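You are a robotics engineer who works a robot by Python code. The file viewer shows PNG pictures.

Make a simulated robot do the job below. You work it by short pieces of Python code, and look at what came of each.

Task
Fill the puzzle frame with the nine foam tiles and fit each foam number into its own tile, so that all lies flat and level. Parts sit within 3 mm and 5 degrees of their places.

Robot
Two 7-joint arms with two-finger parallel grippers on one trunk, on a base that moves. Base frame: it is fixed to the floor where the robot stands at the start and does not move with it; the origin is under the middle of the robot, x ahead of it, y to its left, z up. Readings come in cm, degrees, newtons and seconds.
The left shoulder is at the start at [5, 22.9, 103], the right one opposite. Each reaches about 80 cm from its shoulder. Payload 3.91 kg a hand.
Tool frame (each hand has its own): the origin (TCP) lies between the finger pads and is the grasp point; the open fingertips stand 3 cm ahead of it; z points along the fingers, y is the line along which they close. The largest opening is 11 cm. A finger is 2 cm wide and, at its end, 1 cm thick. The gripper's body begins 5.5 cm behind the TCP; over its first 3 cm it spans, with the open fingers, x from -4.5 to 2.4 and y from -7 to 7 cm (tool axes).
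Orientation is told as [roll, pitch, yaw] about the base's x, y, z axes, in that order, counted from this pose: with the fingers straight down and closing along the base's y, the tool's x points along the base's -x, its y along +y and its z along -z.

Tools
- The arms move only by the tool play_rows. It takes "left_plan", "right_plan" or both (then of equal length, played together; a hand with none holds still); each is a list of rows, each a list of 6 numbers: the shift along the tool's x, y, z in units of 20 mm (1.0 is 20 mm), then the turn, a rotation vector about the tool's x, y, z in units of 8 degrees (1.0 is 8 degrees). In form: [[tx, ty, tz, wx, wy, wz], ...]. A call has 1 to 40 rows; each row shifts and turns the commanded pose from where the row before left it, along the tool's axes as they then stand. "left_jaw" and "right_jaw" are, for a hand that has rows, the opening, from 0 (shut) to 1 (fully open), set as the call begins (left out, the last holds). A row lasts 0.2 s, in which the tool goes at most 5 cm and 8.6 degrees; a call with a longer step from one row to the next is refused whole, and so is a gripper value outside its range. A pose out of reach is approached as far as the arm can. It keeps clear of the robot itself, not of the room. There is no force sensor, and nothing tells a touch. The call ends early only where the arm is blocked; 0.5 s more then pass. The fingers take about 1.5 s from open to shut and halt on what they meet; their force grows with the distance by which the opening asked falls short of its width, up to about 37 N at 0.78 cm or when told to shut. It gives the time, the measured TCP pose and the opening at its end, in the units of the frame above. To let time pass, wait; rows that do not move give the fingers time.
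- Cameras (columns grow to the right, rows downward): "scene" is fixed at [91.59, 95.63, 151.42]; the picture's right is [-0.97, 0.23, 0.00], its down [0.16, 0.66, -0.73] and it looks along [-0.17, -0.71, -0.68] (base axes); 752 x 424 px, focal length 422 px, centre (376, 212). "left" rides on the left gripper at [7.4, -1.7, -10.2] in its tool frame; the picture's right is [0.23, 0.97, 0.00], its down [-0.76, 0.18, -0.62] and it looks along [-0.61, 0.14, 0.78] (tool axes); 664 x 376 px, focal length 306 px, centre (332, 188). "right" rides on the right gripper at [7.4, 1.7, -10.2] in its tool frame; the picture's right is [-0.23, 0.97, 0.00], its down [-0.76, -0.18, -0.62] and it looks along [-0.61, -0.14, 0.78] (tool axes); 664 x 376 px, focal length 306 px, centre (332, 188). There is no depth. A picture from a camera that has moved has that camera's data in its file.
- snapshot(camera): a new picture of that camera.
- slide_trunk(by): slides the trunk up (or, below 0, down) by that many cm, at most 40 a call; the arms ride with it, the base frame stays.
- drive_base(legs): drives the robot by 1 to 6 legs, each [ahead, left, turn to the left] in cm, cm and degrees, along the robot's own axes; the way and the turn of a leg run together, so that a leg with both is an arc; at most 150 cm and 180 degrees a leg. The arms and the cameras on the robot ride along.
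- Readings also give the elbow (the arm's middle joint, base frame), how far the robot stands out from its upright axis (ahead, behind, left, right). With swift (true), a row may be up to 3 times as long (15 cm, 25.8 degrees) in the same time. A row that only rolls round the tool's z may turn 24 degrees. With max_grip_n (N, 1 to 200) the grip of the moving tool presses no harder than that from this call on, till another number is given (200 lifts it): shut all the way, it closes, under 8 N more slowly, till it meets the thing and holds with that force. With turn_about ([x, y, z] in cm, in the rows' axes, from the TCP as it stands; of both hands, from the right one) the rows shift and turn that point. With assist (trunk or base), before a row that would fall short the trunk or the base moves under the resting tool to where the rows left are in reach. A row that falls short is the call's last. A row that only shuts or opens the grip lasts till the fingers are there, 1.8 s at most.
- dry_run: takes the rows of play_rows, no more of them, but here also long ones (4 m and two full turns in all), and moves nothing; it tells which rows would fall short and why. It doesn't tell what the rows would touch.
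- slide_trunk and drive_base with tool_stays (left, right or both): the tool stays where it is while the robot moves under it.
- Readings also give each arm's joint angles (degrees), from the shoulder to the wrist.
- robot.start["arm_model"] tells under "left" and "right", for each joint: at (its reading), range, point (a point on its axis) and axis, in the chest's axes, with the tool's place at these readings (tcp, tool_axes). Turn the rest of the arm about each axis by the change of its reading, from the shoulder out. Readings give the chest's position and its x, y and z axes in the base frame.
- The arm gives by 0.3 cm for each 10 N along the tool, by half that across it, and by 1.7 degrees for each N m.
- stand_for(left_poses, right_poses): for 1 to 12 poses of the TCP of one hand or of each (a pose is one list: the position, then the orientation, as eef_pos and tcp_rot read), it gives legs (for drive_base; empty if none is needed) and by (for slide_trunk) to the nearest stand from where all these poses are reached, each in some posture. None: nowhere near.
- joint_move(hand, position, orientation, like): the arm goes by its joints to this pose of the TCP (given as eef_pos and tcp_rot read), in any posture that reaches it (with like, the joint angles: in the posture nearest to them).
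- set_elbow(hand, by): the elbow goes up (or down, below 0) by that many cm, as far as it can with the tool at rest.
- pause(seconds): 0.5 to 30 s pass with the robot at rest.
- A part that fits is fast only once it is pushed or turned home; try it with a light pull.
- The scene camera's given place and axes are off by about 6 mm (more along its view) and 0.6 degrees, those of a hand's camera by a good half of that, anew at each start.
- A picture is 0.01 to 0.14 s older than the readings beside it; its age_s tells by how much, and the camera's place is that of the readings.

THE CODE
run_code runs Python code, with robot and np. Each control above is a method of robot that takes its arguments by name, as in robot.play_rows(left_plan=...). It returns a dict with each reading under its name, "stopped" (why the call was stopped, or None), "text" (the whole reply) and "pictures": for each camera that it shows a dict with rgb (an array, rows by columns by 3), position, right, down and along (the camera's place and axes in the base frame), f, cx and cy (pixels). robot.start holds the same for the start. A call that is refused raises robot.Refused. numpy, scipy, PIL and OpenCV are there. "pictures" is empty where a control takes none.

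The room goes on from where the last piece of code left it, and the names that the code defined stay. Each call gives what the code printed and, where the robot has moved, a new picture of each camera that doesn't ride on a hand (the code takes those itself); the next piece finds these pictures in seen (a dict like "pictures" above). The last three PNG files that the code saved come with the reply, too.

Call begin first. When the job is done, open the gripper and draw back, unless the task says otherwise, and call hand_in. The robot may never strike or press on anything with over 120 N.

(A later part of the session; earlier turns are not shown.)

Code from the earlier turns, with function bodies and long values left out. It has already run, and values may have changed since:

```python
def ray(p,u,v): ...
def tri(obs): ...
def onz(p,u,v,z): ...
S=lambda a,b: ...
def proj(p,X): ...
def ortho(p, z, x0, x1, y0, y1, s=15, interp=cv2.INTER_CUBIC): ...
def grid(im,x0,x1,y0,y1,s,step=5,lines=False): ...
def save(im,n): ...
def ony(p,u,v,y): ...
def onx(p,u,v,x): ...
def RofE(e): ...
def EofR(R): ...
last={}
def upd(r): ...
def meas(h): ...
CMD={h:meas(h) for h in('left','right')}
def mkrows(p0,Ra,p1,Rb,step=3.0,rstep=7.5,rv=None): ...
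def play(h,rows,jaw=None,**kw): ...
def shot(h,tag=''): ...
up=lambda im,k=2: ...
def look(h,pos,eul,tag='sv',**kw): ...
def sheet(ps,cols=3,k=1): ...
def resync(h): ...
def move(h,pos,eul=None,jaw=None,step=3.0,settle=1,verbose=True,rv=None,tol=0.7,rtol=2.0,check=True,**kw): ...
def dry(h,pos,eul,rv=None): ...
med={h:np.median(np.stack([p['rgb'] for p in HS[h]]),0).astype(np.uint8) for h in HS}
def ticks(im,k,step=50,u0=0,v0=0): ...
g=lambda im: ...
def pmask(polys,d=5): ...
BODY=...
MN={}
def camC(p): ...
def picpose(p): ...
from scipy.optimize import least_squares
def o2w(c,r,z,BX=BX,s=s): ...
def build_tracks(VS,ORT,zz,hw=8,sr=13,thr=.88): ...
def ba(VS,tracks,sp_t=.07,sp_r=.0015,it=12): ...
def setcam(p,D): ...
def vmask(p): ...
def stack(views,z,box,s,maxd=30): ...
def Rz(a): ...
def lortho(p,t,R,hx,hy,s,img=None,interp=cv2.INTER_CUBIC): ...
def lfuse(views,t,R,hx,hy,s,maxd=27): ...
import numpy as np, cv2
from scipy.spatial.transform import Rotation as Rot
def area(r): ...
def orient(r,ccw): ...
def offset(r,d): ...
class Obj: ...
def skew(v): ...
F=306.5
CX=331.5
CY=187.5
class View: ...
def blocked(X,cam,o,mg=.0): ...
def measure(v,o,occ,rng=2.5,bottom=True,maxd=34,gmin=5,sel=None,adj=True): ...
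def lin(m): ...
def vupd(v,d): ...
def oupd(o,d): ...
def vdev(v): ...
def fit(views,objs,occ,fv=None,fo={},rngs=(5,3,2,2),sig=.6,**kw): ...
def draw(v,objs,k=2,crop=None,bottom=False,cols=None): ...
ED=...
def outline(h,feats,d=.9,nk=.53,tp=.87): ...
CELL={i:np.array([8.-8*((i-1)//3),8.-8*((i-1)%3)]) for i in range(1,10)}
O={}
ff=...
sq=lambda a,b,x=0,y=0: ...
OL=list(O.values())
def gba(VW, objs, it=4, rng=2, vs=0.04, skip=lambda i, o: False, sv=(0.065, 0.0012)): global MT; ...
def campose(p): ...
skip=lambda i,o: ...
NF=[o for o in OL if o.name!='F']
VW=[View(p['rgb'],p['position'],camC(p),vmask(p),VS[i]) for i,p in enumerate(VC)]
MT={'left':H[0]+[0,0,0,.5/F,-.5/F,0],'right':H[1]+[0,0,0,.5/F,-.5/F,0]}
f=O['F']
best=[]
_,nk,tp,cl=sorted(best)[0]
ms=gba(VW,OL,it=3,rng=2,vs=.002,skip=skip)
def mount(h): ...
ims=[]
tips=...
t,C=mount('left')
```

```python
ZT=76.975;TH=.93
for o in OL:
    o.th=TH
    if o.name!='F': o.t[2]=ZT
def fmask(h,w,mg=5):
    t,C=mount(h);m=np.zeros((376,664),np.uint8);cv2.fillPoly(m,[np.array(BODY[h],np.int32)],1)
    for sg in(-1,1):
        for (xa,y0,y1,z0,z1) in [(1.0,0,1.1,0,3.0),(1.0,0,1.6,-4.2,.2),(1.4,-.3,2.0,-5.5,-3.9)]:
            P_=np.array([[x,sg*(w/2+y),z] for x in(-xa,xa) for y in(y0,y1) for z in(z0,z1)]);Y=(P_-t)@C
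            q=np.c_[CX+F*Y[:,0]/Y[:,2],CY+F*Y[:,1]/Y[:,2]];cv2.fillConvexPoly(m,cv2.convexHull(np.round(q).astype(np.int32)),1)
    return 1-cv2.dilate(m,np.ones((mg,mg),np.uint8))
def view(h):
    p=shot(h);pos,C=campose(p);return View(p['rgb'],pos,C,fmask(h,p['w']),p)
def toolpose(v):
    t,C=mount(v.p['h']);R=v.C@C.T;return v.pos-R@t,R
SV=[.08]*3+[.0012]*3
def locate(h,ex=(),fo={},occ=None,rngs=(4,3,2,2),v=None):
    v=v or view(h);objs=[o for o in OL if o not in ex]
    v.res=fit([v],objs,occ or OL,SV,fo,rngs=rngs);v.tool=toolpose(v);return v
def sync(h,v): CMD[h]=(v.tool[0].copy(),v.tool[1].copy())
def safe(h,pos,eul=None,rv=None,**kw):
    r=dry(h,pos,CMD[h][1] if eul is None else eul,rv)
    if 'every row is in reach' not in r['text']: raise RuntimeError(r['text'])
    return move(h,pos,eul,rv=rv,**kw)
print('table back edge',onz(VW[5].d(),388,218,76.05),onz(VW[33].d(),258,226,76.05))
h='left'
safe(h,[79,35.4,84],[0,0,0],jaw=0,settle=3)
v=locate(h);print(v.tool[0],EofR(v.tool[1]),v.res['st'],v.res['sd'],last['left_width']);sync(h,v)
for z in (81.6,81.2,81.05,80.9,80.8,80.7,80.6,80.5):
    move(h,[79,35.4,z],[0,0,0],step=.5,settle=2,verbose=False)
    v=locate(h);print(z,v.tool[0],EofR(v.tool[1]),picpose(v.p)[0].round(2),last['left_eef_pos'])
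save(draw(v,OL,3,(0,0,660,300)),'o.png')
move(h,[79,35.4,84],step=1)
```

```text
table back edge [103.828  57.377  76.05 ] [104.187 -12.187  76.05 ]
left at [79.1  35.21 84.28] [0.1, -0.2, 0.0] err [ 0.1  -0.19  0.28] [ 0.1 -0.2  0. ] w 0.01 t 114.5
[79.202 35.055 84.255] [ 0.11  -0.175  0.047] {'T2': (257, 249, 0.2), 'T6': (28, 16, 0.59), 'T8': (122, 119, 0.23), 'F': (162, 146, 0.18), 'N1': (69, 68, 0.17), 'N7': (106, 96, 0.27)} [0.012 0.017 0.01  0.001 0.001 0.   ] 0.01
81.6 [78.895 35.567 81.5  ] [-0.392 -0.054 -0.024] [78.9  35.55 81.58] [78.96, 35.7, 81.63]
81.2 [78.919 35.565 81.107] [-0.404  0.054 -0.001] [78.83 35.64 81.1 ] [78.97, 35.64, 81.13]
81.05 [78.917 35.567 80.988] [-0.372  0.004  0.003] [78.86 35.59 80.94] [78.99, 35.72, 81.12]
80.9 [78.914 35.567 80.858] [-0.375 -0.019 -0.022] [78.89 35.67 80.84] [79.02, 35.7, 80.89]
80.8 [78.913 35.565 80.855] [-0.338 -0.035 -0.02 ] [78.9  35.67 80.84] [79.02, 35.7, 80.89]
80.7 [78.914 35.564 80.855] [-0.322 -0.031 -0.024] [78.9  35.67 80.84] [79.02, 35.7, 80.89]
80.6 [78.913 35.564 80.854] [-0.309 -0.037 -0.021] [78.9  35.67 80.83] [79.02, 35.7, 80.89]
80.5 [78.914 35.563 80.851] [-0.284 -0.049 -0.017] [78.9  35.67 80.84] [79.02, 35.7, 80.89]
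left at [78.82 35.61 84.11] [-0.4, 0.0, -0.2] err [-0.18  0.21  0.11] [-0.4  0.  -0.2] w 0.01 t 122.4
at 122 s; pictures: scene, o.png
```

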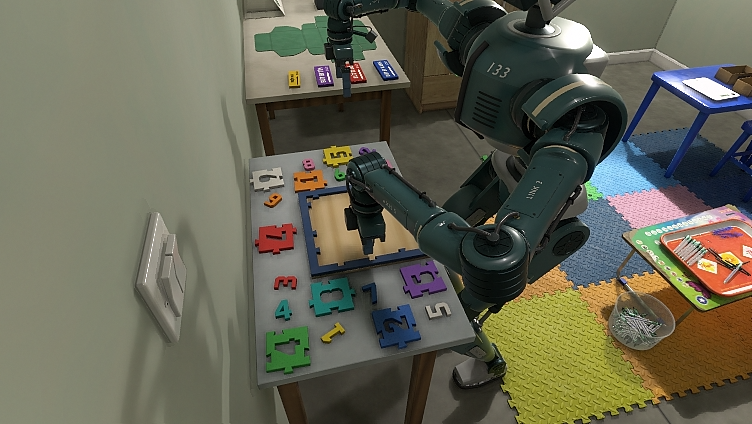

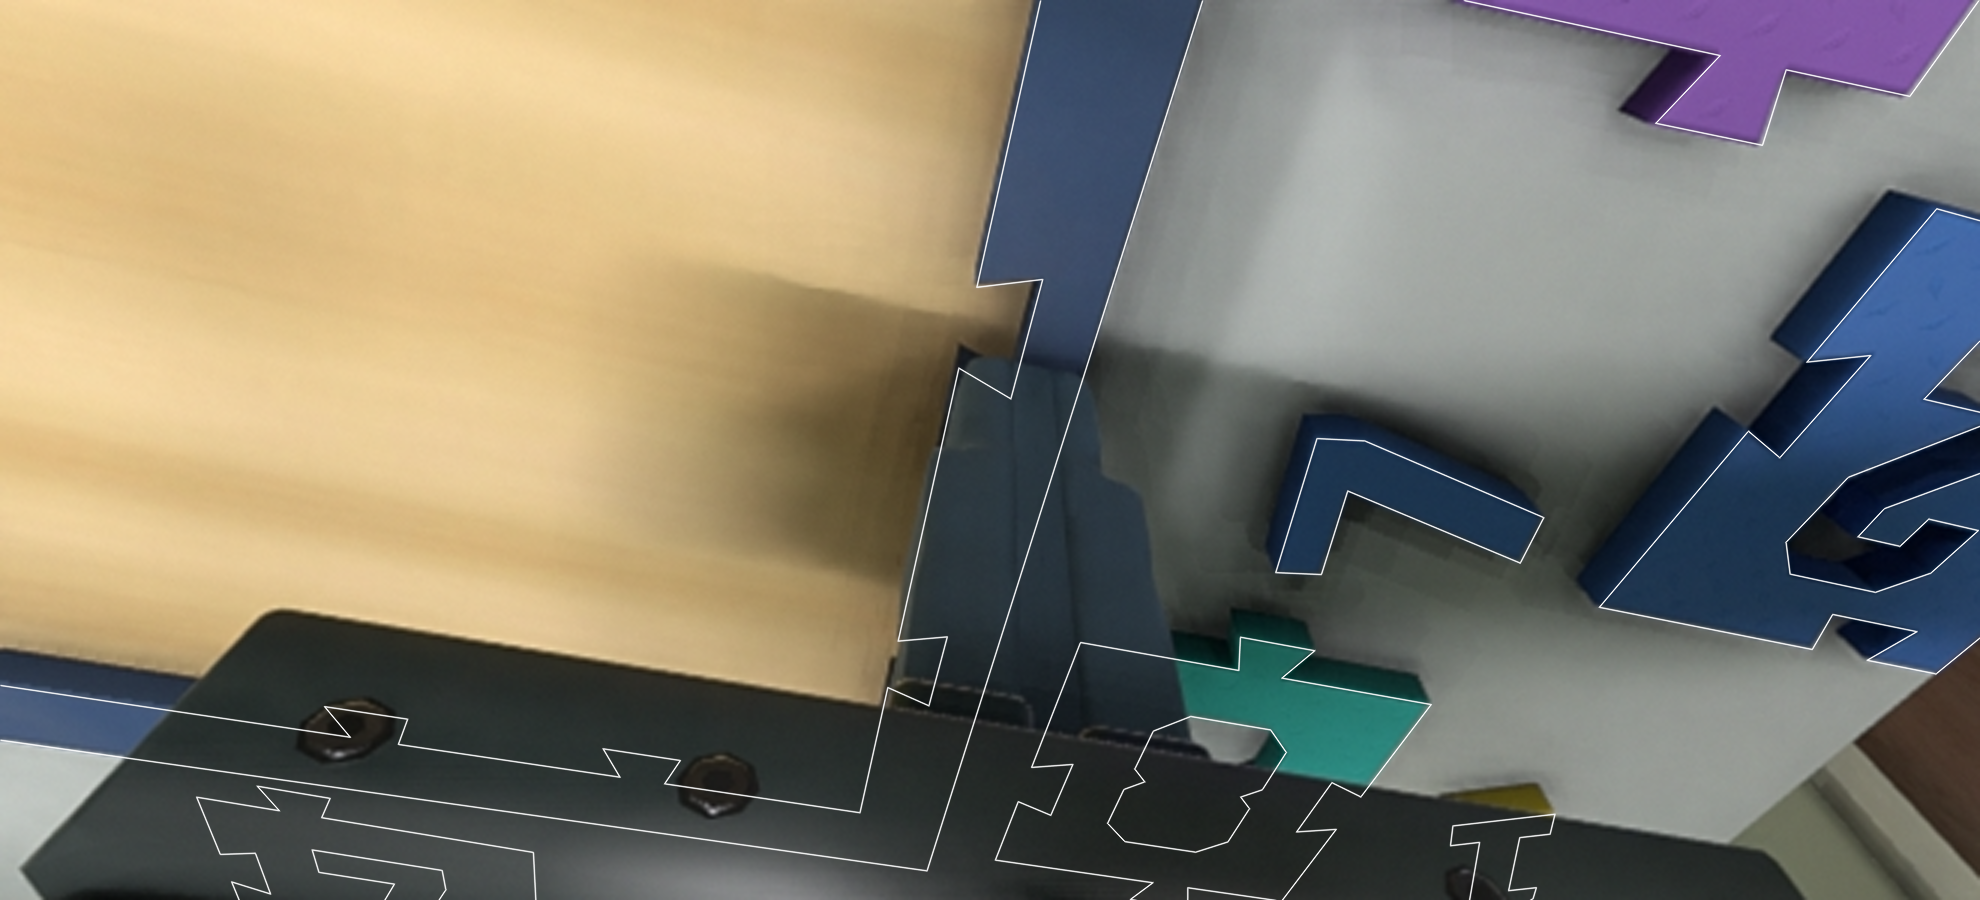

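```python
h='left'
move(h,[79,35.4,82.5],step=1,settle=2)
v=locate(h);p0=v.tool[0].copy();print(p0,EofR(v.tool[1]))
c=CMD[h][0].copy();c0=c.copy();e=np.zeros(3)
seq=[(0,.05,0,0)]*4+[(0,-.05,0,0)]*6+[(.05,0,0,0)]*4+[(-.05,0,0,0)]*6+[(0,0,0,.3)]*3+[(0,0,0,-.3)]*4+[(0,0,-.3,0)]*2+[(0,0,.3,0)]*2+[(0,0,0,0)]
for d in seq:
    c=c+d[:3];e[2]+=d[3];move(h,c,e,settle=1,verbose=False);v=locate(h,rngs=(3,2));print((c-c0).round(2),e[2].round(1),'->',(v.tool[0]-p0).round(3),EofR(v.tool[1]).round(2),last['time_s'],last['left_joint angles'])
```

```text
left at [78.92 35.7  82.45] [-0.4, 0.0, -0.2] err [-0.08  0.3  -0.05] [-0.4  0.  -0.2] w 0.01 t 123.3
[78.873 35.525 82.481] [-0.409  0.03  -0.056]
[0.   0.05 0.  ] 0.0 -> [-0.01   0.003 -0.001] [-0.43  0.03 -0.05] 123.8 [79.6, 44.1, -93.9, 114.7, 78.6, -82.7, 71.7]
[0.  0.1 0. ] 0.0 -> [ 0.032  0.111 -0.132] [-0.39 -0.05  0.01] 124.3 [79.5, 44.2, -94.0, 114.6, 78.5, -82.6, 71.5]
[0.   0.15 0.  ] 0.0 -> [ 0.033  0.107 -0.028] [-0.37  0.    0.04] 124.8 [79.6, 44.2, -93.9, 114.7, 78.6, -82.7, 71.5]
[0.  0.2 0. ] 0.0 -> [ 0.036  0.208 -0.006] [-0.42 -0.06 -0.03] 125.3 [79.6, 44.4, -93.8, 114.7, 78.6, -82.7, 71.4]
[0.   0.15 0.  ] 0.0 -> [ 0.036  0.208 -0.009] [-0.41 -0.06 -0.02] 125.8 [79.6, 44.4, -93.9, 114.7, 78.6, -82.7, 71.4]
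[0.  0.1 0. ] 0.0 -> [ 0.017  0.102 -0.009] [-0.36 -0.02 -0.02] 126.3 [79.6, 44.2, -93.8, 114.7, 78.6, -82.7, 71.5]
[0.   0.05 0.  ] 0.0 -> [ 0.012  0.102 -0.011] [-0.38 -0.02 -0.02] 126.8 [79.5, 44.2, -93.8, 114.7, 78.6, -82.7, 71.5]
[0. 0. 0.] 0.0 -> [-0.029  0.006  0.018] [-0.43 -0.07 -0.05] 127.3 [79.5, 44.1, -93.8, 114.7, 78.6, -82.8, 71.7]
[ 0.   -0.05  0.  ] 0.0 -> [-0.044 -0.001  0.021] [-0.46 -0.06 -0.07] 127.8 [79.5, 44.1, -93.8, 114.7, 78.6, -82.7, 71.7]
[ 0.  -0.1  0. ] 0.0 -> [ 0.032 -0.065  0.015] [-0.43  0.05 -0.02] 128.5 [79.5, 43.9, -93.8, 114.6, 78.6, -82.8, 71.7]
[ 0.05 -0.1   0.  ] 0.0 -> [ 0.023 -0.057  0.001] [-0.42  0.06 -0.03] 129.0 [79.5, 44.0, -93.8, 114.6, 78.6, -82.8, 71.7]
[ 0.1 -0.1  0. ] 0.0 -> [ 0.14  -0.058 -0.032] [-0.38 -0.01  0.02] 129.5 [79.5, 43.9, -93.8, 114.4, 78.6, -82.8, 71.6]
[ 0.15 -0.1   0.  ] 0.0 -> [ 0.134 -0.071 -0.026] [-0.38 -0.02 -0.  ] 130.0 [79.5, 43.8, -93.8, 114.4, 78.6, -82.8, 71.6]
[ 0.2 -0.1  0. ] 0.0 -> [ 0.235 -0.098 -0.108] [-0.4  0.  -0. ] 130.5 [79.4, 43.7, -93.8, 114.1, 78.6, -82.7, 71.5]
[ 0.15 -0.1   0.  ] 0.0 -> [ 0.115 -0.09  -0.108] [-0.4  -0.04 -0.06] 131.0 [79.4, 43.8, -93.8, 114.3, 78.5, -82.7, 71.6]
[ 0.1 -0.1  0. ] 0.0 -> [ 0.118 -0.077 -0.118] [-0.4  -0.02 -0.03] 131.5 [79.4, 43.8, -93.8, 114.3, 78.5, -82.7, 71.6]
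[ 0.05 -0.1   0.  ] 0.0 -> [ 0.037 -0.052 -0.128] [-0.35 -0.09 -0.01] 132.1 [79.4, 43.9, -93.8, 114.6, 78.4, -82.7, 71.7]
[ 0.  -0.1  0. ] 0.0 -> [ 0.032 -0.043 -0.142] [-0.35 -0.06  0.01] 132.6 [79.4, 43.9, -93.8, 114.6, 78.4, -82.7, 71.7]
[-0.05 -0.1   0.  ] 0.0 -> [-0.016 -0.028 -0.098] [-0.34 -0.07  0.03] 133.3 [79.4, 44.0, -93.8, 114.7, 78.5, -82.7, 71.8]
[-0.1 -0.1  0. ] 0.0 -> [-0.063 -0.129 -0.083] [-0.41 -0.09 -0.03] 133.9 [79.4, 43.9, -93.8, 114.7, 78.4, -82.8, 71.9]
[-0.1 -0.1  0. ] 0.3 -> [-0.069 -0.131 -0.091] [-0.4  -0.09 -0.04] 134.4 [79.3, 43.9, -93.8, 114.7, 78.4, -82.8, 71.9]
[-0.1 -0.1  0. ] 0.6 -> [-0.07  -0.139 -0.074] [-0.4  -0.01  0.51] 134.9 [79.3, 43.9, -93.7, 114.7, 78.4, -82.8, 72.4]
[-0.1 -0.1  0. ] 0.9 -> [-0.077 -0.139 -0.085] [-0.39  0.01  0.48] 135.4 [79.3, 43.9, -93.7, 114.7, 78.4, -82.8, 72.4]
[-0.1 -0.1  0. ] 0.6 -> [-0.077 -0.138 -0.084] [-0.39  0.01  0.47] 135.9 [79.3, 43.9, -93.7, 114.7, 78.4, -82.8, 72.4]
[-0.1 -0.1  0. ] 0.3 -> [-0.077 -0.139 -0.077] [-0.4   0.    0.47] 136.4 [79.3, 43.9, -93.7, 114.7, 78.4, -82.8, 72.4]
[-0.1 -0.1  0. ] -0.0 -> [-0.085 -0.152  0.036] [-0.43  0.02 -0.13] 137.0 [79.4, 43.9, -93.7, 114.8, 78.5, -82.9, 71.9]
[-0.1 -0.1  0. ] -0.3 -> [-0.063 -0.127 -0.068] [-0.4  -0.01 -0.52] 137.5 [79.3, 43.9, -93.7, 114.7, 78.4, -82.8, 71.4]
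[-0.1 -0.1 -0.3] -0.3 -> [-0.09  -0.134 -0.267] [-0.46 -0.   -0.61] 138.0 [79.1, 43.8, -93.9, 114.6, 78.2, -82.6, 71.3]
[-0.1 -0.1 -0.6] -0.3 -> [-0.038 -0.118 -0.657] [-0.35  0.02 -0.5 ] 138.5 [78.7, 43.8, -94.1, 114.4, 77.8, -82.3, 71.3]
[-0.1 -0.1 -0.3] -0.3 -> [-0.073 -0.142 -0.301] [-0.45  0.   -0.6 ] 139.0 [79.0, 43.8, -93.8, 114.6, 78.1, -82.6, 71.3]
[-0.1 -0.1  0. ] -0.3 -> [-0.099 -0.15   0.057] [-0.48 -0.05 -0.61] 139.5 [79.3, 43.9, -93.5, 114.8, 78.5, -83.0, 71.4]
[-0.1 -0.1  0. ] -0.3 -> [-0.096 -0.14   0.033] [-0.47 -0.03 -0.61] 140.0 [79.3, 43.9, -93.6, 114.8, 78.5, -83.0, 71.4]
at 140 s; pictures: scene
```

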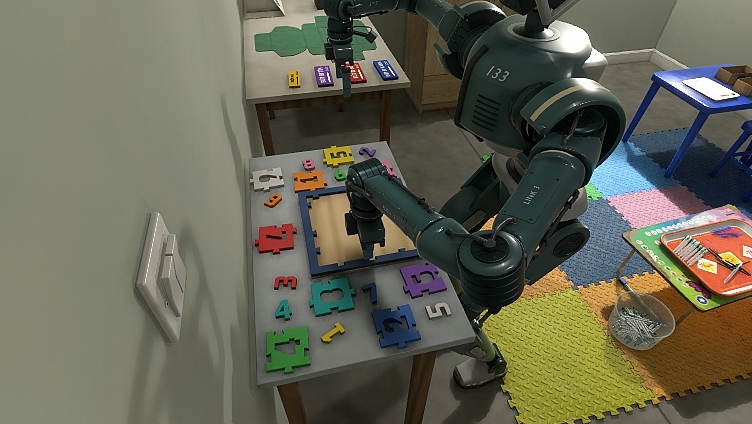

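```python
def dense(r,ds=.02):
    return np.vstack([np.linspace(a,b,int(np.linalg.norm(b-a)/ds)+2) for a,b in zip(r,np.roll(r,-1,0))])
def grip(o,gy,s,hw=.97,tol=.04):
    """tool yaw gy relative to the part; s: offset along the pads' width. returns centre, width, contact spans"""
    Rg=Rz(gy)[:2,:2];P_=dense(o.rings[0])@Rg;q=P_[np.abs(P_[:,0]-s)<=hw];hi,lo=q[:,1].max(),q[:,1].min()
    a=q[q[:,1]>hi-tol,0];b=q[q[:,1]<lo+tol,0]
    return dict(c=Rg@[s,(hi+lo)/2],w=hi-lo,gy=gy,a=(a.min()-s,a.max()-s),b=(b.min()-s,b.max()-s))
def gpose(o,g,depth):
    return np.r_[o.wor(g['c'])[:2],o.t[2]+3-depth],RofE([0,0,o.yaw+g['gy']])
def fclear(o,g,op):
    p,R=gpose(o,g,.4);P_=np.array([[x,sg*(op/2+y),3] for sg in(-1,1) for x in np.linspace(-1,1,11) for y in np.linspace(0,1.05,6)])@R.T+p
    d={q.name:float(q.sdf(q.loc(P_)[:,:2]).min()) for q in OL if np.linalg.norm(q.t-o.t)<q.h+7};return {k:round(x,2) for k,x in d.items() if x<1}
def slot(i): return f.wor(CELL[i]),f.R.copy()
GT={2:('left',0,.5),4:('left',0,-.1),6:('left',0,-1.0),8:('left',0,-1.9),7:('left',180,1.0),1:('right',0,1.9),3:('right',180,-.8),5:('right',0,1.2),9:('right',0,.7)}
for i,(h,gy,s_) in GT.items():
    o=O['T%d'%i];g=grip(o,gy,s_);op=min(11,g['w']+.8);print(i,h,g['c'].round(2),round(g['w'],2),np.round(g['a'],2),np.round(g['b'],2),fclear(o,g,op))
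move('left',[79,40,88],[0,0,0])
for i,(h,gy,s_) in GT.items():
    o=O['T%d'%i];g=grip(o,gy,s_);p,R=gpose(o,g,.45);print(i,p.round(1),dry(h,p,R)['text'][:250])
```

```text
2 left [0.5  0.45] 8.78 [-0.96  0.31] [-0.64  0.97] {'T2': 0.4}
4 left [-0.1   0.45] 8.78 [-0.71  0.91] [-0.97  0.96] {'T4': 0.4, 'N4': 0.96}
6 left [-1.  0.] 7.88 [-0.97  0.96] [0.06 0.95] {'T6': 0.4, 'F': 0.27}
8 left [-1.9 -0. ] 7.88 [-0.97  0.97] [-0.96  0.97] {'T8': 0.4, 'F': 0.33}
7 left [-1.   -0.45] 8.78 [-0.96 -0.19] [-0.96  0.97] {'T7': 0.4}
1 right [ 1.9 -0. ] 7.88 [-0.96  0.96] [-0.97  0.97] {'T1': 0.4, 'F': 0.4, 'N8': 0.34}
3 right [0.8  0.45] 8.78 [-0.14  0.95] [0.79 0.96] {'T3': 0.4, 'F': 0.33, 'N2': 0.84}
5 right [ 1.2 -0. ] 9.68 [-0.41  0.96] [-0.96  0.41] {'T5': 0.4, 'N9': 0.27}
9 right [0.7  0.45] 8.78 [-0.71  0.91] [-0.84  0.97] {'T9': 0.4, 'N6': 0.83}
left at [79.04 40.14 87.95] [-0.2, -0.1, -0.3] err [ 0.04  0.14 -0.05] [-0.2 -0.1 -0.3] w 0.01 t 141.4
2 [77.3 52.2 79.5] every row is in reach
4 [97.9 52.5 79.5] every row is in reach
6 [67.1 42.  79.5] every row is in reach
8 [86.2 42.2 79.5] every row is in reach
7 [99.4 22.9 79.5] every row is in reach
1 [90.2  2.7 79.5] every row is in reach
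3 [67.5  2.2 79.5] every row is in reach
5 [79.6 -7.1 79.5] every row is in reach
9 [99.8 -0.  79.5] every row is in reach
at 141 s; pictures: scene
```

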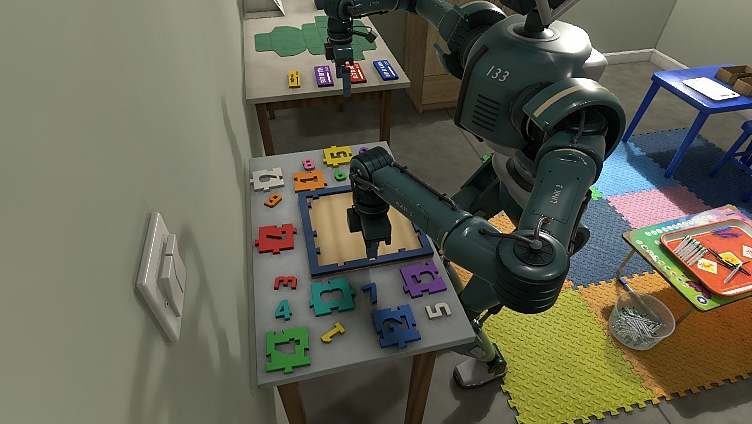

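```python
GT={2:('left',0,.5),4:('left',0,-.1),6:('left',0,-.3),8:('left',0,-1.3),7:('left',180,-2.1),1:('right',0,1.9),3:('right',180,.8),5:('right',0,1.2),9:('right',0,-1.8)}
FLAT=[.5,.5,.003,1e-5,1e-5,.1]
def rerr(Ra,Rb): return np.degrees(Rot.from_matrix(Ra@Rb.T).as_rotvec())
def tilt(R): return np.degrees([-R[1,2],R[0,2]])
def yawto(h,yaw,pos,pitch=0,**kw):
    """move with an explicit turning direction (yaw counted without wrapping)"""
    y0=YAW[h];n=int(np.ceil(abs(yaw-y0)/120)) or 1;p0=CMD[h][0].copy()
    for k in range(1,n+1):
        y=y0+(yaw-y0)*k/n;safe(h,p0+(np.array(pos)-p0)*k/n,[0,pitch,y],**kw);YAW[h]=y
YAW={'left':0,'right':0}
def near(a,ref): return ref+(a-ref+180)%360-180
HELD={}
def pick(h,o,g,yref=0,depth=.45,extra=.8,force=12,zt=86):
    op=min(11,g['w']+extra);p,R=gpose(o,g,depth);yw=near(o.yaw+g['gy'],yref)
    yawto(h,yw,np.r_[p[:2],zt],jaw=op/11,verbose=False,max_grip_n=force)
    safe(h,np.r_[p[:2],p[2]+3],R,settle=2,verbose=False)
    v=locate(h,fo={o:FLAT},rngs=(6,4,3,2,2));sync(h,v);print('seen',o.t,round(o.yaw,2),v.res['st'].get(o.name),'w',last[h+'_width'])
    st=v.res['st'][o.name];assert st[1]>.7*st[0] and st[0]>30
    p,R=gpose(o,g,depth);print('finger room',fclear(o,g,op))
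    for k in range(3):
        safe(h,p+[0,0,depth+.5+(.3 if k==1 else 0)],R,step=1.5,settle=1,verbose=False)
        v=locate(h,fo={o:FLAT});sync(h,v);p,R=gpose(o,g,depth);e=v.tool[0]-p;er=rerr(v.tool[1],R);print(' above',e,er)
        if np.abs(e[:2]).max()<.1 and np.abs(er).max()<.5: break
    move(h,p,R,step=.6,settle=1,verbose=False)
    v=locate(h,fo={o:FLAT});e=v.tool[0]-p;print(' down',e,rerr(v.tool[1],R))
    if abs(e[2])>.09:
        assert abs(e[2])<.3
        sync(h,v);move(h,p,R,step=.6,settle=1,verbose=False);v=locate(h,fo={o:FLAT});print(' down',v.tool[0]-p,rerr(v.tool[1],R))
    t0_=o.t.copy();play(h,[[0.]*6],0,max_grip_n=force);play(h,[[0.]*6]*2)
    v=locate(h,fo={o:[.5,.5,.03,.004,.004,.1]});print(' shut w',last[h+'_width'],'of',round(g['w'],2),'moved',o.t-t0_,round(o.yaw,2),tilt(o.R),v.res['st'].get(o.name))
    sync(h,v);hold(h,o,v);a=HELD[h];
    move(h,CMD[h][0]+[0,0,1.5],step=.7,verbose=False);move(h,CMD[h][0]+[0,0,3.5],step=1.5,verbose=False)
    v=lochold(h,[.15,.15,.1,.02,.02,.03]);hold(h,o,v);b=HELD[h];print(' in hand',b[1],'slip',b[1]-a[1],rerr(b[2],a[2]),v.res['st'].get(o.name),'w',last[h+'_width'])
    return v
def hold(h,o,v): p,R=v.tool;HELD[h]=(o,R.T@(o.t-p),R.T@o.R)
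def lochold(h,sg=[.05,.05,.03,.005,.005,.02],fo={}):
    o,t,Rr=HELD[h];v=view(h);p,R=toolpose(v);o.t=p+R@t;o.R=R@Rr
    r1=fit([v],[q for q in OL if q is not o],OL,SV,{},rngs=(4,3));p,R=toolpose(v);o.t=p+R@t;o.R=R@Rr
    r1=fit([v],[q for q in OL if q is not o],OL,SV,fo,rngs=(2,2));p,R=toolpose(v);o.t=p+R@t;o.R=R@Rr
    r2=fit([v],[o],OL,None,{o:sg},rngs=(3,2,2));r1['st'].update(r2['st']);v.res=r1;v.tool=(p,R);return v
o=O['T2'];h,gy,s_=GT[2];v=pick(h,o,grip(o,gy,s_))
save(draw(v,OL,3,(0,0,660,300)),'o.png')
```

```text
seen [76.841 51.819 76.975] 0.35 (326, 296, 0.3) w 9.53
finger room {'T2': 0.4}
 above [ 0.051 -0.153  0.881] [ 0.078 -0.075 -0.208]
 above [-0.03   0.077  1.305] [ 0.106 -0.154  0.342]
 down [ 0.008 -0.12  -0.053] [ 0.192  0.371 -0.261]
 shut w 8.8 of 8.78 moved [ 0.001 -0.092 -0.013] 0.33 [-0.03   0.005] (332, 248, 0.33)
 in hand [ 0.478 -0.448  2.508] slip [-0.037 -0.002  0.024] [-0.102  0.569 -0.012] (332, 264, 0.24) w 8.8
at 150 s; pictures: scene, o.png
```

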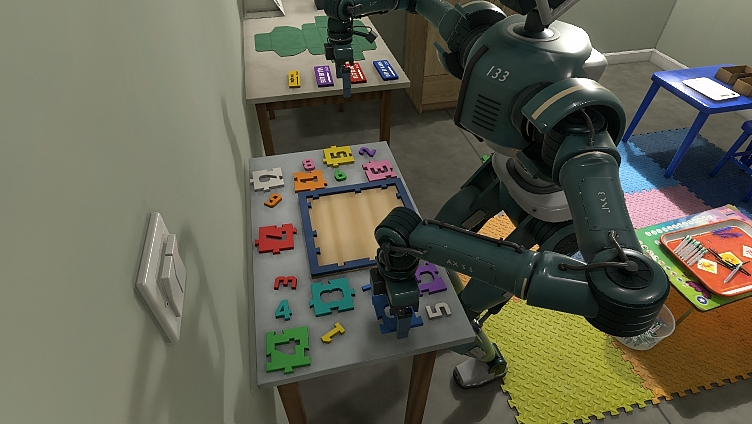

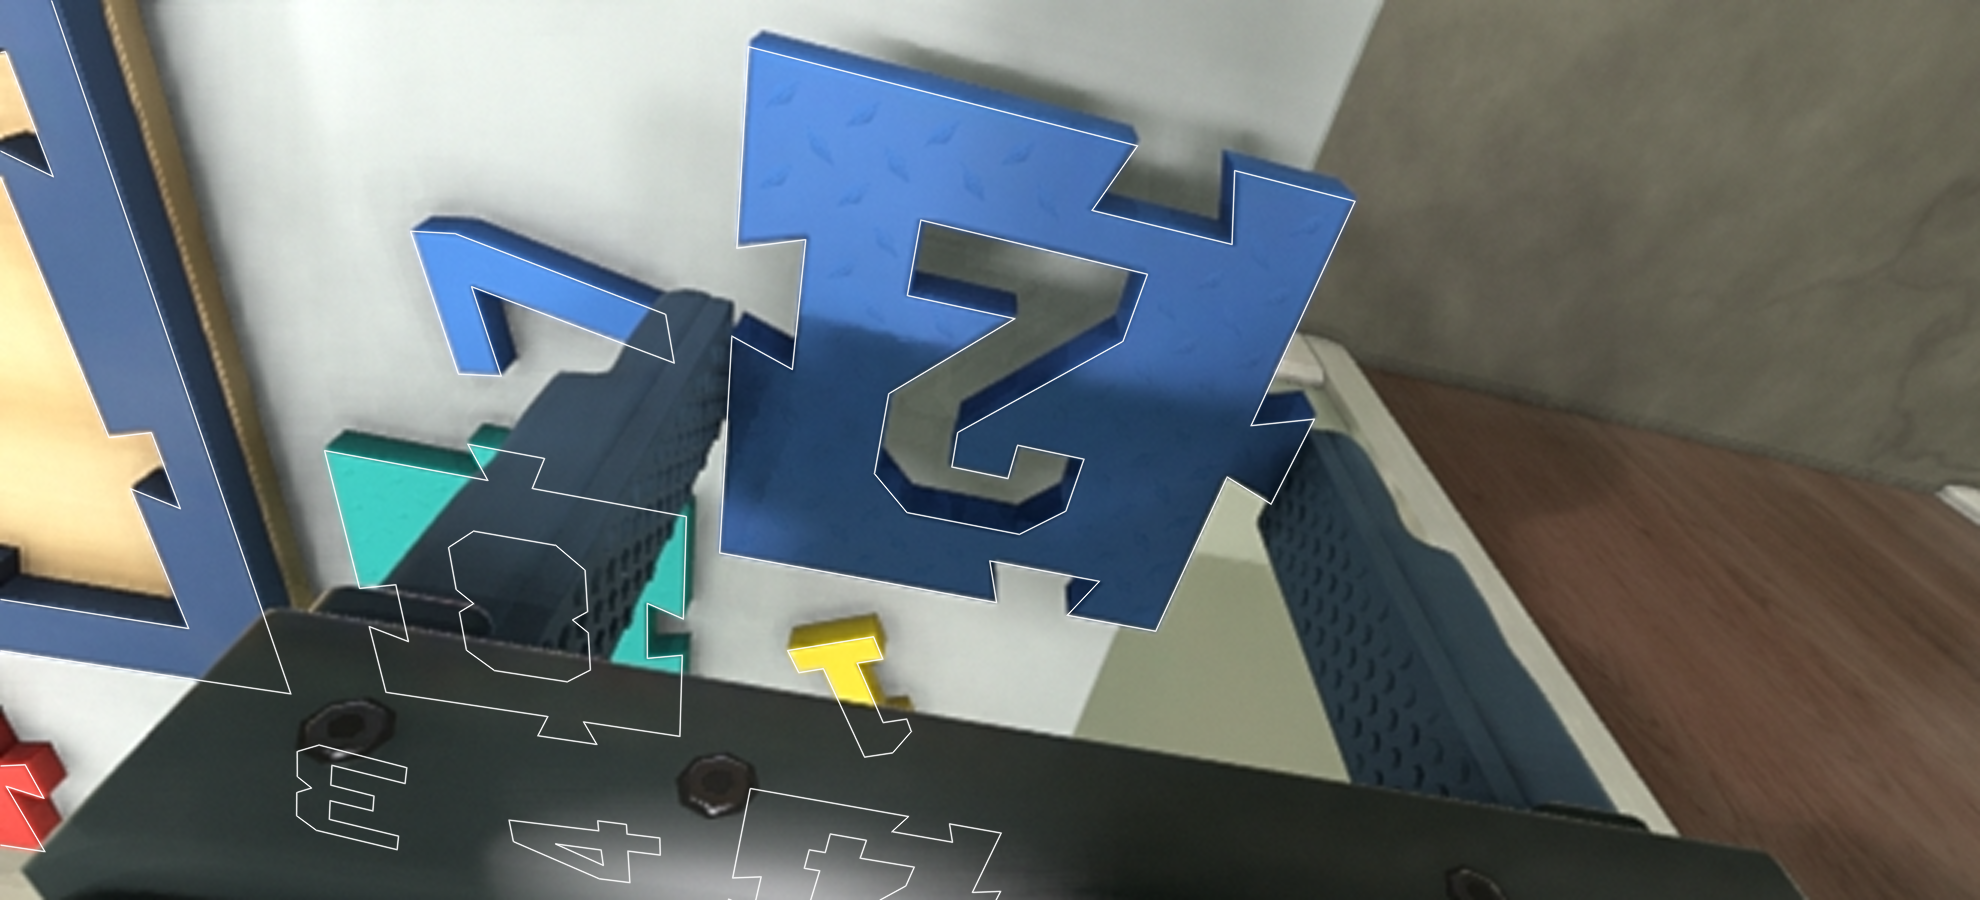

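```python
ZF=f.t[2]
def clearance(o,t,R,nb):
    P_=dense(o.rings[0],.05);X=np.c_[P_,np.zeros(len(P_))]@R.T+t;out={}
    for q in nb:
        l=q.loc(X)[:,:2];m=q.sdf(l)<.5
        if not m.any(): continue
        a=q.V[q.E[:,0]];b=q.V[q.E[:,1]];l=l[m];ab=b-a;u=np.clip(((l[:,None]-a)*ab).sum(2)/(ab**2).sum(1),0,1);D=l[:,None]-(a+u[...,None]*ab);d=np.linalg.norm(D,axis=2)
        j=d.argmin(1);r=np.arange(len(l));sg=np.sign((D[r,j]*np.c_[ab[j,1],-ab[j,0]]).sum(1));sg=np.where((u[r,j]<=0)|(u[r,j]>=1),np.where(q.sdf(l)<-.03,-1,1),sg);out[q.name]=round(float((d[r,j]*sg).min()),3)
    return out
def toolfor(h,t,R):
    o,tr,Rr=HELD[h];Rt=R@Rr.T;return t-Rt@tr,Rt
def nbs(o): return [q for q in OL if q is not o and (q.name=='F' or q.placed)]
def oerr(o,t,R): return o.t-t,rerr(o.R,R)
def carry(h,t,R,yref=0,dz=3.2):
    p,Rt=toolfor(h,t,R);yw=near(EofR(Rt)[2],yref)
    yawto(h,yw,np.r_[p[:2],max(CMD[h][0][2],p[2]+dz+1)],verbose=False)
    safe(h,p+[0,0,dz],Rt,step=1.5,verbose=False);v=lochold(h);hold(h,HELD[h][0],v);sync(h,v);return v
def align(h,t,R,hov=.17,n=8,tol=.03,rtol=.25,up=.45,gain=.8):
    o=HELD[h][0];tt=t+[0,0,TH+hov];p,Rt=toolfor(h,tt,R)
    for k in range(n):
        move(h,p+[0,0,up+(.25 if k==0 else 0)],Rt,step=1,settle=0 if k else 1,verbose=False)
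        if k==0:
            v=lochold(h);dz=o.t[2]-tt[2]-up-.25;p=p-[0,0,dz]
        move(h,p,Rt,step=.25,settle=2,verbose=False)
        v=lochold(h);hold(h,o,v);e,er=oerr(o,tt,R);c=clearance(o,np.r_[o.t[:2],t[2]],Rz(o.yaw),nbs(o))
        print(' hover',e,er,c,v.res['st'].get(o.name),v.res['sd'][:3])
        if np.abs(e[:2]).max()<tol and abs(er[2])<rtol and np.abs(er[:2]).max()<.6 and abs(e[2])<.1: return v,True
        dR=Rot.from_rotvec(np.radians(-er*gain)).as_matrix();p=p-gain*e+(dR-np.eye(3))@(v.tool[0]-o.t);Rt=dR@Rt
    return v,False
t,R=slot(2);v=carry('left',t,R);print(v.res['st'],HELD['left'][1])
v,ok=align('left',t,R);print(ok)
save(draw(v,OL,3,(0,0,660,300)),'o.png')
```

```text
{'T1': (78, 77, 0.15), 'T7': (114, 108, 0.21), 'T8': (266, 261, 0.18), 'T9': (52, 52, 0.17), 'F': (381, 344, 0.32), 'T2': (332, 264, 0.25)} [ 0.505 -0.443  2.494]
 hover [ 0.116 -0.042 -0.05 ] [ 0.29  -0.516  0.071] {'F': -0.002} (332, 274, 0.26) [0.012 0.011 0.005]
 hover [-0.06  -0.006  0.022] [ 0.31  -0.545  0.087] {'F': 0.097} (332, 273, 0.27) [0.012 0.011 0.005]
 hover [ 0.066 -0.02   0.057] [-0.032  0.012  0.09 ] {'F': 0.046} (332, 274, 0.26) [0.012 0.011 0.004]
 hover [0.016 0.002 0.008] [-0.033  0.011 -0.405] {'F': 0.076} (332, 272, 0.26) [0.012 0.011 0.004]
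 hover [-0.075  0.016 -0.046] [-0.003  0.016  0.107] {'F': 0.072} (332, 274, 0.26) [0.012 0.011 0.005]
 hover [0.05  0.027 0.007] [0.005 0.035 0.138] {'F': 0.058} (332, 272, 0.25) [0.012 0.011 0.004]
 hover [-0.009  0.039  0.066] [-0.024  0.037  0.124] {'F': 0.072} (332, 271, 0.26) [0.012 0.011 0.004]
 hover [-0.059 -0.081 -0.002] [-0.011  0.083 -0.396] {'F': 0.004} (332, 277, 0.25) [0.012 0.011 0.004]
False
at 166 s; pictures: scene, o.png
```

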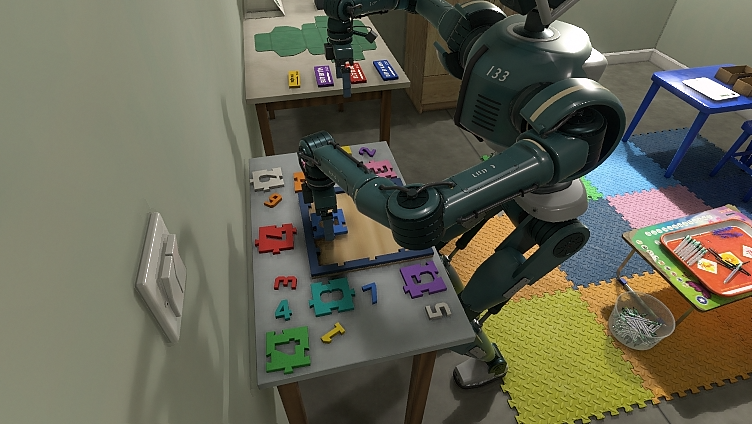

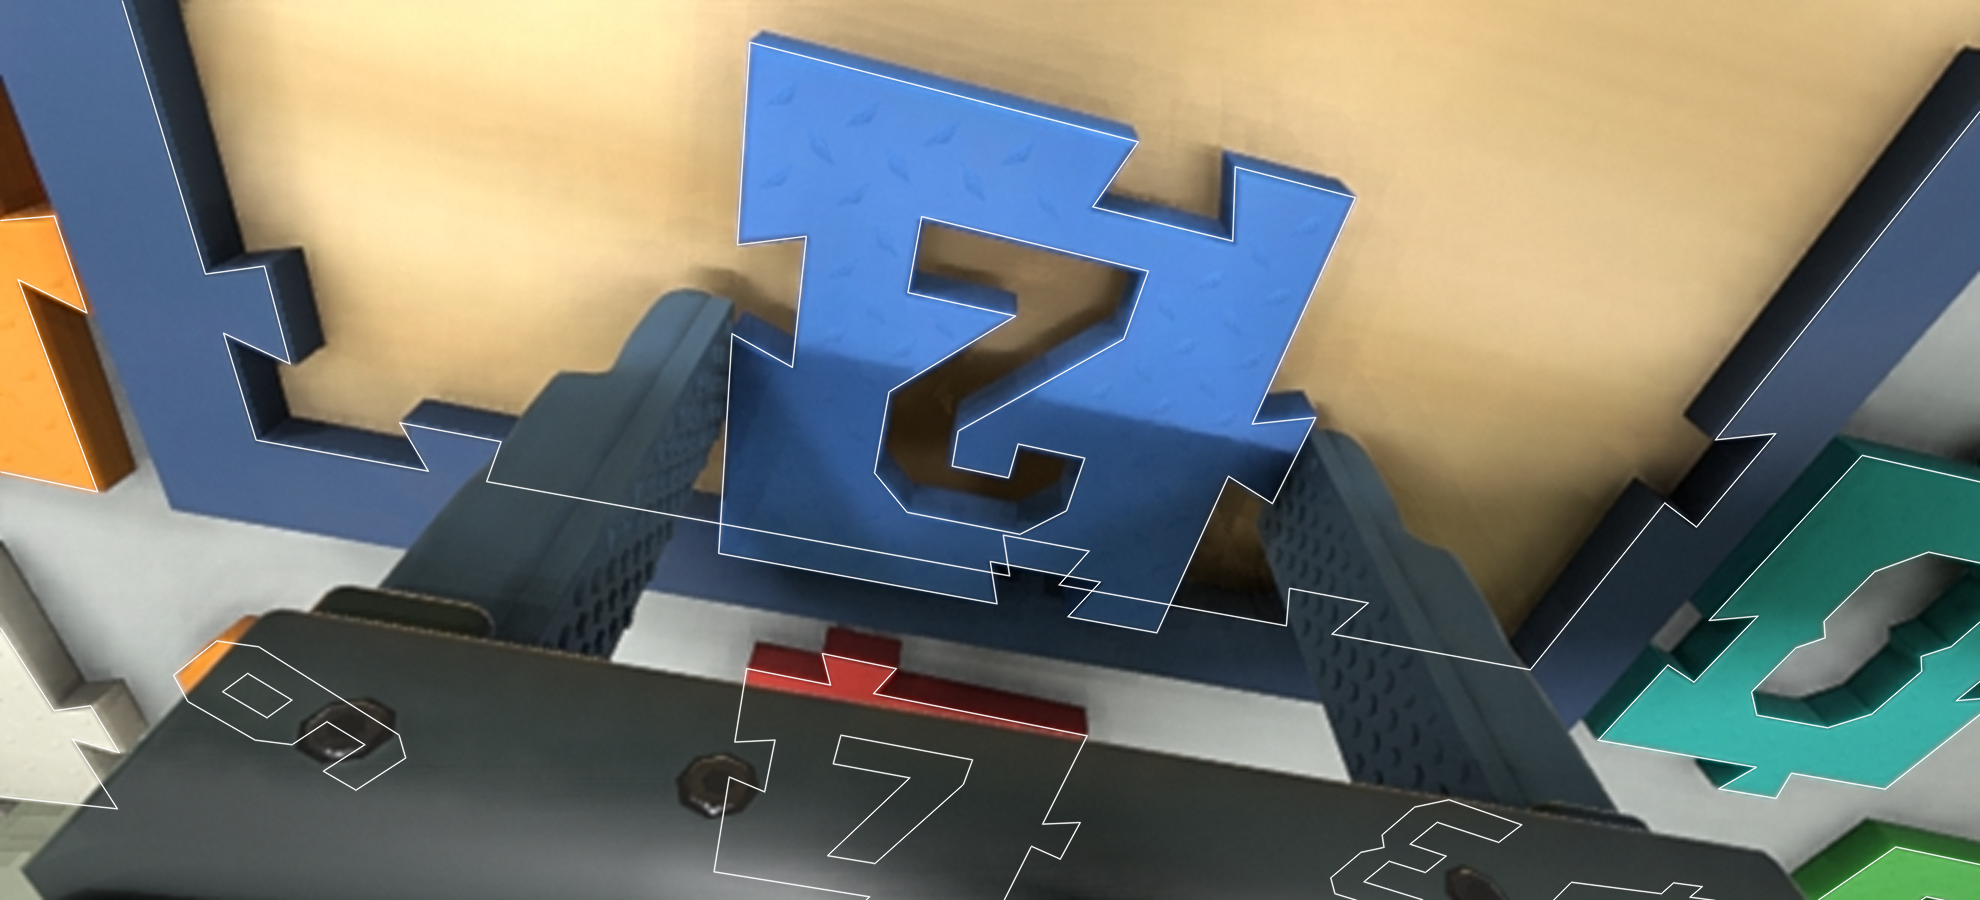

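```python
def align(h,t,R,hov=.15,n=12,tol=.035,rtol=.25,up=.4,gain=.5,dy=1.3,cmin=None,nb=None,start=None):
    o=HELD[h][0];tt=t+[0,0,TH+hov];p,Rt=start or toolfor(h,tt,R)
    for k in range(n):
        move(h,p+[0,0,up+(.25 if k==0 and not start else 0)],Rz(dy)@Rt,step=1,settle=0 if k else 1,verbose=False)
        if k==0 and not start:
            v=lochold(h);dz=o.t[2]-tt[2]-up-.25;p=p-[0,0,dz]
        move(h,p,Rt,step=1,settle=2,verbose=False)
        v=lochold(h);hold(h,o,v);e,er=oerr(o,tt,R);c=clearance(o,np.r_[o.t[:2],t[2]],Rz(o.yaw),nb or nbs(o))
        print(' hover',e,er,c,v.res['st'].get(o.name))
        if np.abs(e[:2]).max()<tol and abs(er[2])<rtol and np.abs(er[:2]).max()<.6 and abs(e[2])<.1: return v,True
        g_=gain if k else .8
        dR=Rot.from_rotvec(np.radians(-er*g_)).as_matrix();p=p-g_*e+(dR-np.eye(3))@(v.tool[0]-o.t);Rt=dR@Rt
    return v,False
v,ok=align('left',t,R,n=8,tol=0.001,start=CMD['left']);print(ok)
```

```text
hover [-0.076  0.014  0.017] [ 0.025  0.025 -0.117] {'F': 0.087} (332, 273, 0.26)
 hover [ 0.011 -0.033 -0.018] [ 0.065  0.087 -0.116] {'F': 0.087} (332, 274, 0.25)
 hover [-0.001 -0.08   0.059] [ 0.067  0.031 -0.103] {'F': 0.039} (332, 275, 0.25)
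 hover [ 0.049  0.068 -0.071] [ 0.031 -0.011 -0.15 ] {'F': 0.061} (332, 276, 0.25)
 hover [ 0.053 -0.017 -0.001] [-0.01   0.018  0.05 ] {'F': 0.062} (332, 277, 0.24)
 hover [-0.033 -0.01   0.034] [-0.023 -0.01   0.037] {'F': 0.101} (332, 272, 0.24)
 hover [-0.009 -0.001 -0.101] [-0.037 -0.007  0.066] {'F': 0.114} (332, 278, 0.24)
 hover [-0.022 -0.017 -0.077] [-0.051 -0.008  0.096] {'F': 0.1} (332, 282, 0.25)
False
at 176 s; pictures: scene
```

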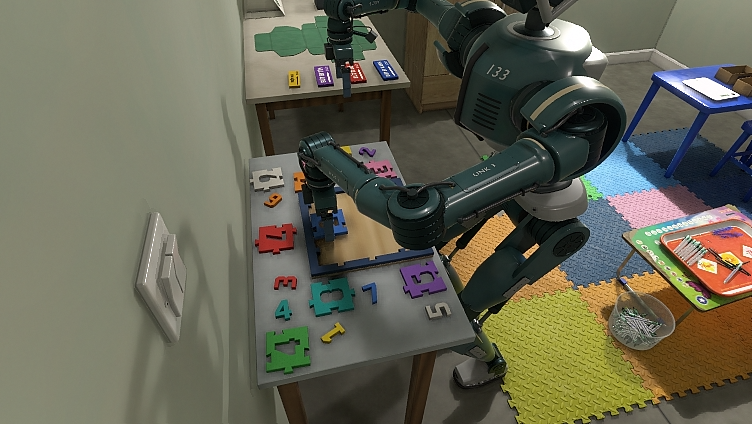

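```python
def lower(h,t,R,dz,step=.15):
    o=HELD[h][0];a=HELD[h];move(h,CMD[h][0]-[0,0,dz],step=step,settle=2,verbose=False)
    v=lochold(h,[.1,.1,.1,.02,.02,.02]);hold(h,o,v);e,er=oerr(o,t,R);b=HELD[h]
    print(' lowered',e,er,'tips over top',round(v.tool[0][2]-3-t[2],3),'slip',b[1]-a[1],rerr(b[2],a[2]).round(1),v.res['st'].get(o.name));return v,e,er
v,e,er=lower('left',t,R,.25)
v,e,er=lower('left',t,R,.22)
save(draw(v,OL,3,(0,0,660,300)),'o.png')
```

```text
lowered [ 0.073 -0.05   0.813] [-0.014 -0.1    0.127] tips over top 0.303 slip [ 0.002 -0.001  0.001] [-0.  -0.1 -0. ] (332, 275, 0.26)
 lowered [ 0.06  -0.021  0.597] [-0.081 -0.197  0.073] tips over top 0.087 slip [ 0.002  0.001 -0.001] [ 0. -0.  0.] (332, 275, 0.28)
at 178 s; pictures: scene, o.png
```

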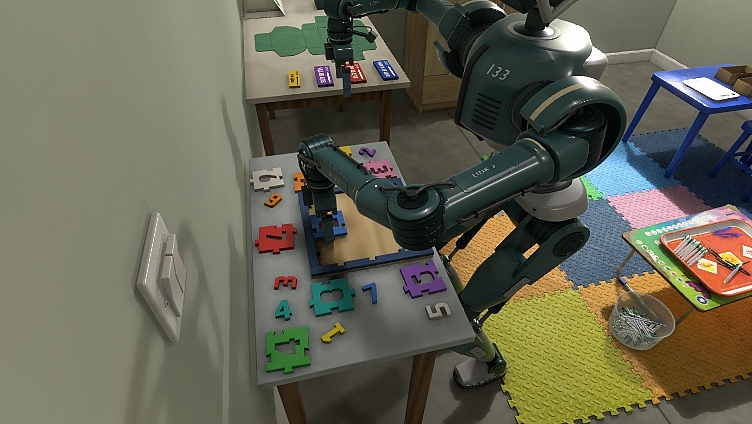

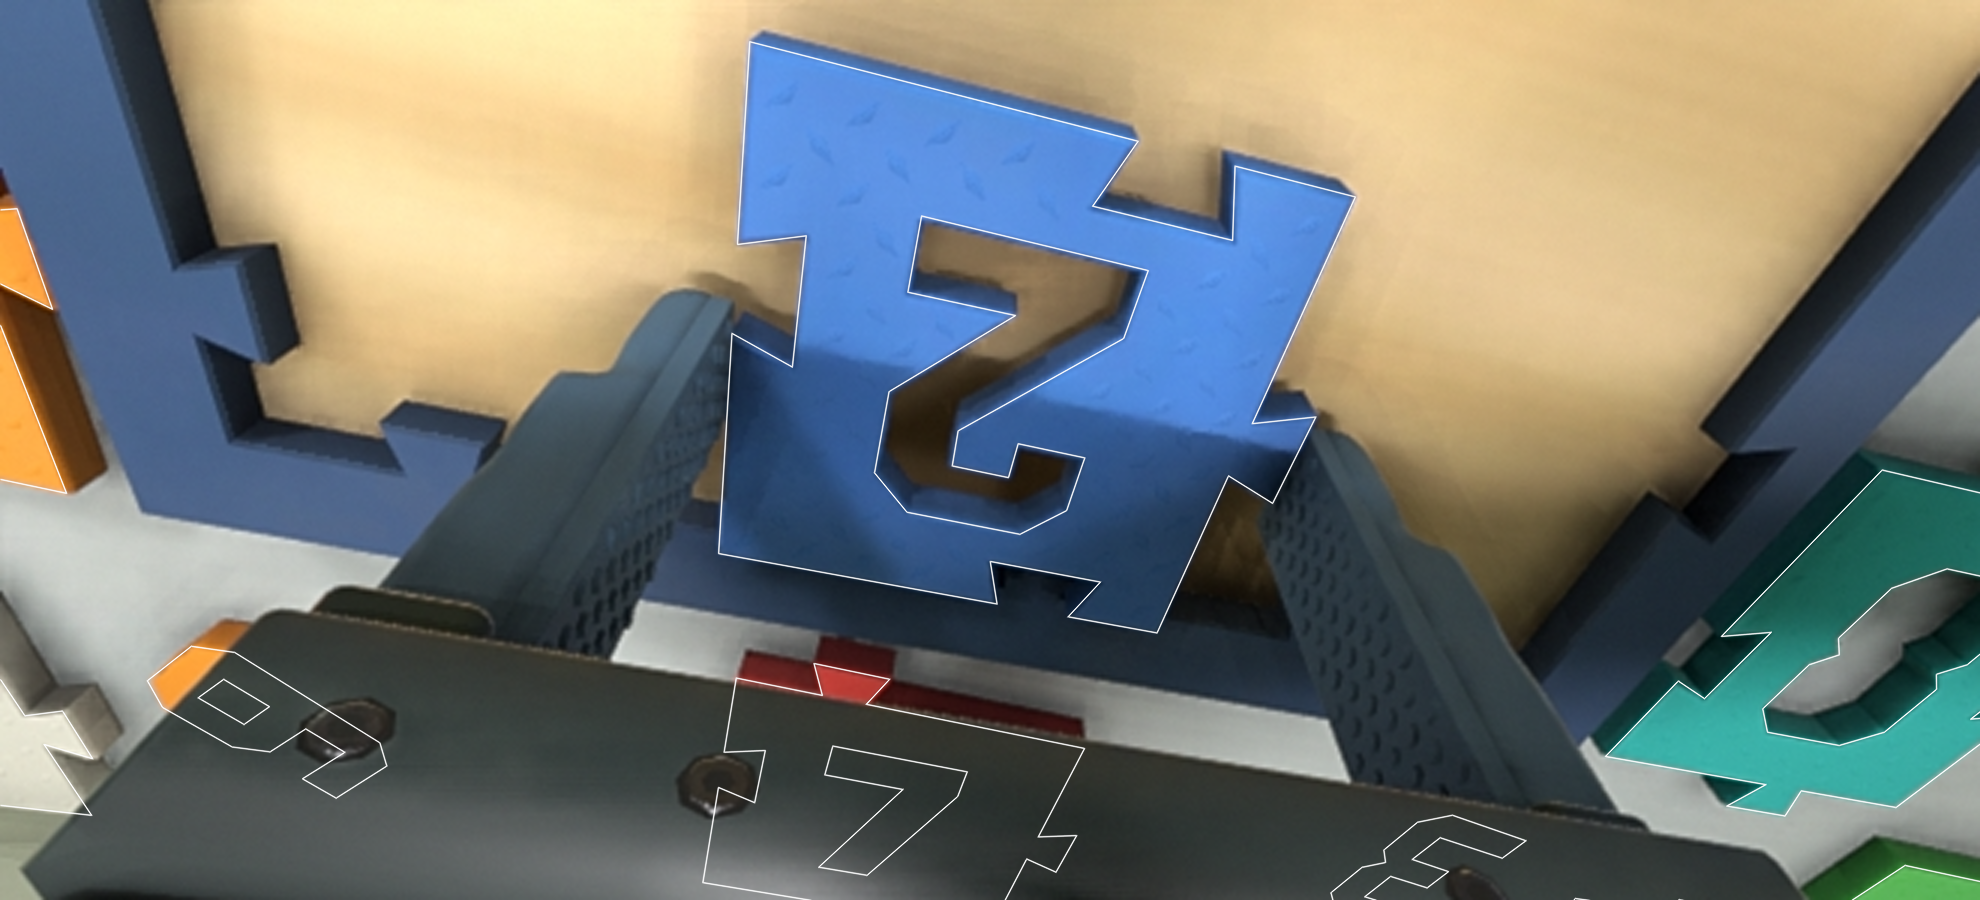

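```python
v,e,er=lower('left',t,R,.28)
v,e,er=lower('left',t,R,e[2]-.03)
def release(h,t,R,extra=.7):
    o=HELD[h][0];w=last[h+'_width'];play(h,[[0.]*6],min(1,(w+extra)/11));play(h,[[0.]*6]*2);del HELD[h]
    o.placed=True;move(h,CMD[h][0]+[0,0,1.2],step=.6,verbose=False)
    move(h,CMD[h][0]+[0,0,1.0],step=1,jaw=1,settle=3,verbose=False)
    return seat(h,o,t,R)
def seat(h,o,t,R,adj=True):
    v=locate(h,ex=[o]);best=None;t0_,R0_=o.t.copy(),Rz(o.yaw)
    for dz in (0,.25,.5):
        o.t=np.r_[t0_[:2],t[2]+dz];o.R=R0_.copy();r=fit([v],[o],OL,None,{o:[.3,.3,.3,.05,.05,.05]},rngs=(4,3,2,2),adj=adj,bottom=False);st=r['st'].get(o.name,(0,0,9))
        sc=st[1]/max(st[0],1)-st[2]*.5
        if best is None or sc>best[0]+.02: best=(sc,o.t.copy(),o.R.copy(),st,r['sd'])
    o.t,o.R=best[1:3];e,er=oerr(o,t,R);print('SEAT',o.name,e,er,best[3],best[4][:3]);return v,e,er
v,e,er=release('left',t,R)
save(draw(v,OL,3,(0,0,660,300)),'o.png')
```

```text
lowered [ 0.062 -0.032  0.351] [-0.053 -0.262  0.126] tips over top -0.156 slip [0.002 0.001 0.002] [-0. -0. -0.] (332, 276, 0.31)
 lowered [ 0.062 -0.039 -0.019] [ 0.477 -0.333  0.169] tips over top -0.514 slip [ 0.    -0.011  0.013] [-0.5 -0.1 -0. ] (277, 217, 0.32)
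SEAT T2 [ 0.038 -0.065 -0.045] [1.276 0.236 0.191] (208, 187, 0.22) [0.006 0.005 0.014]
at 183 s; pictures: scene, o.png
```

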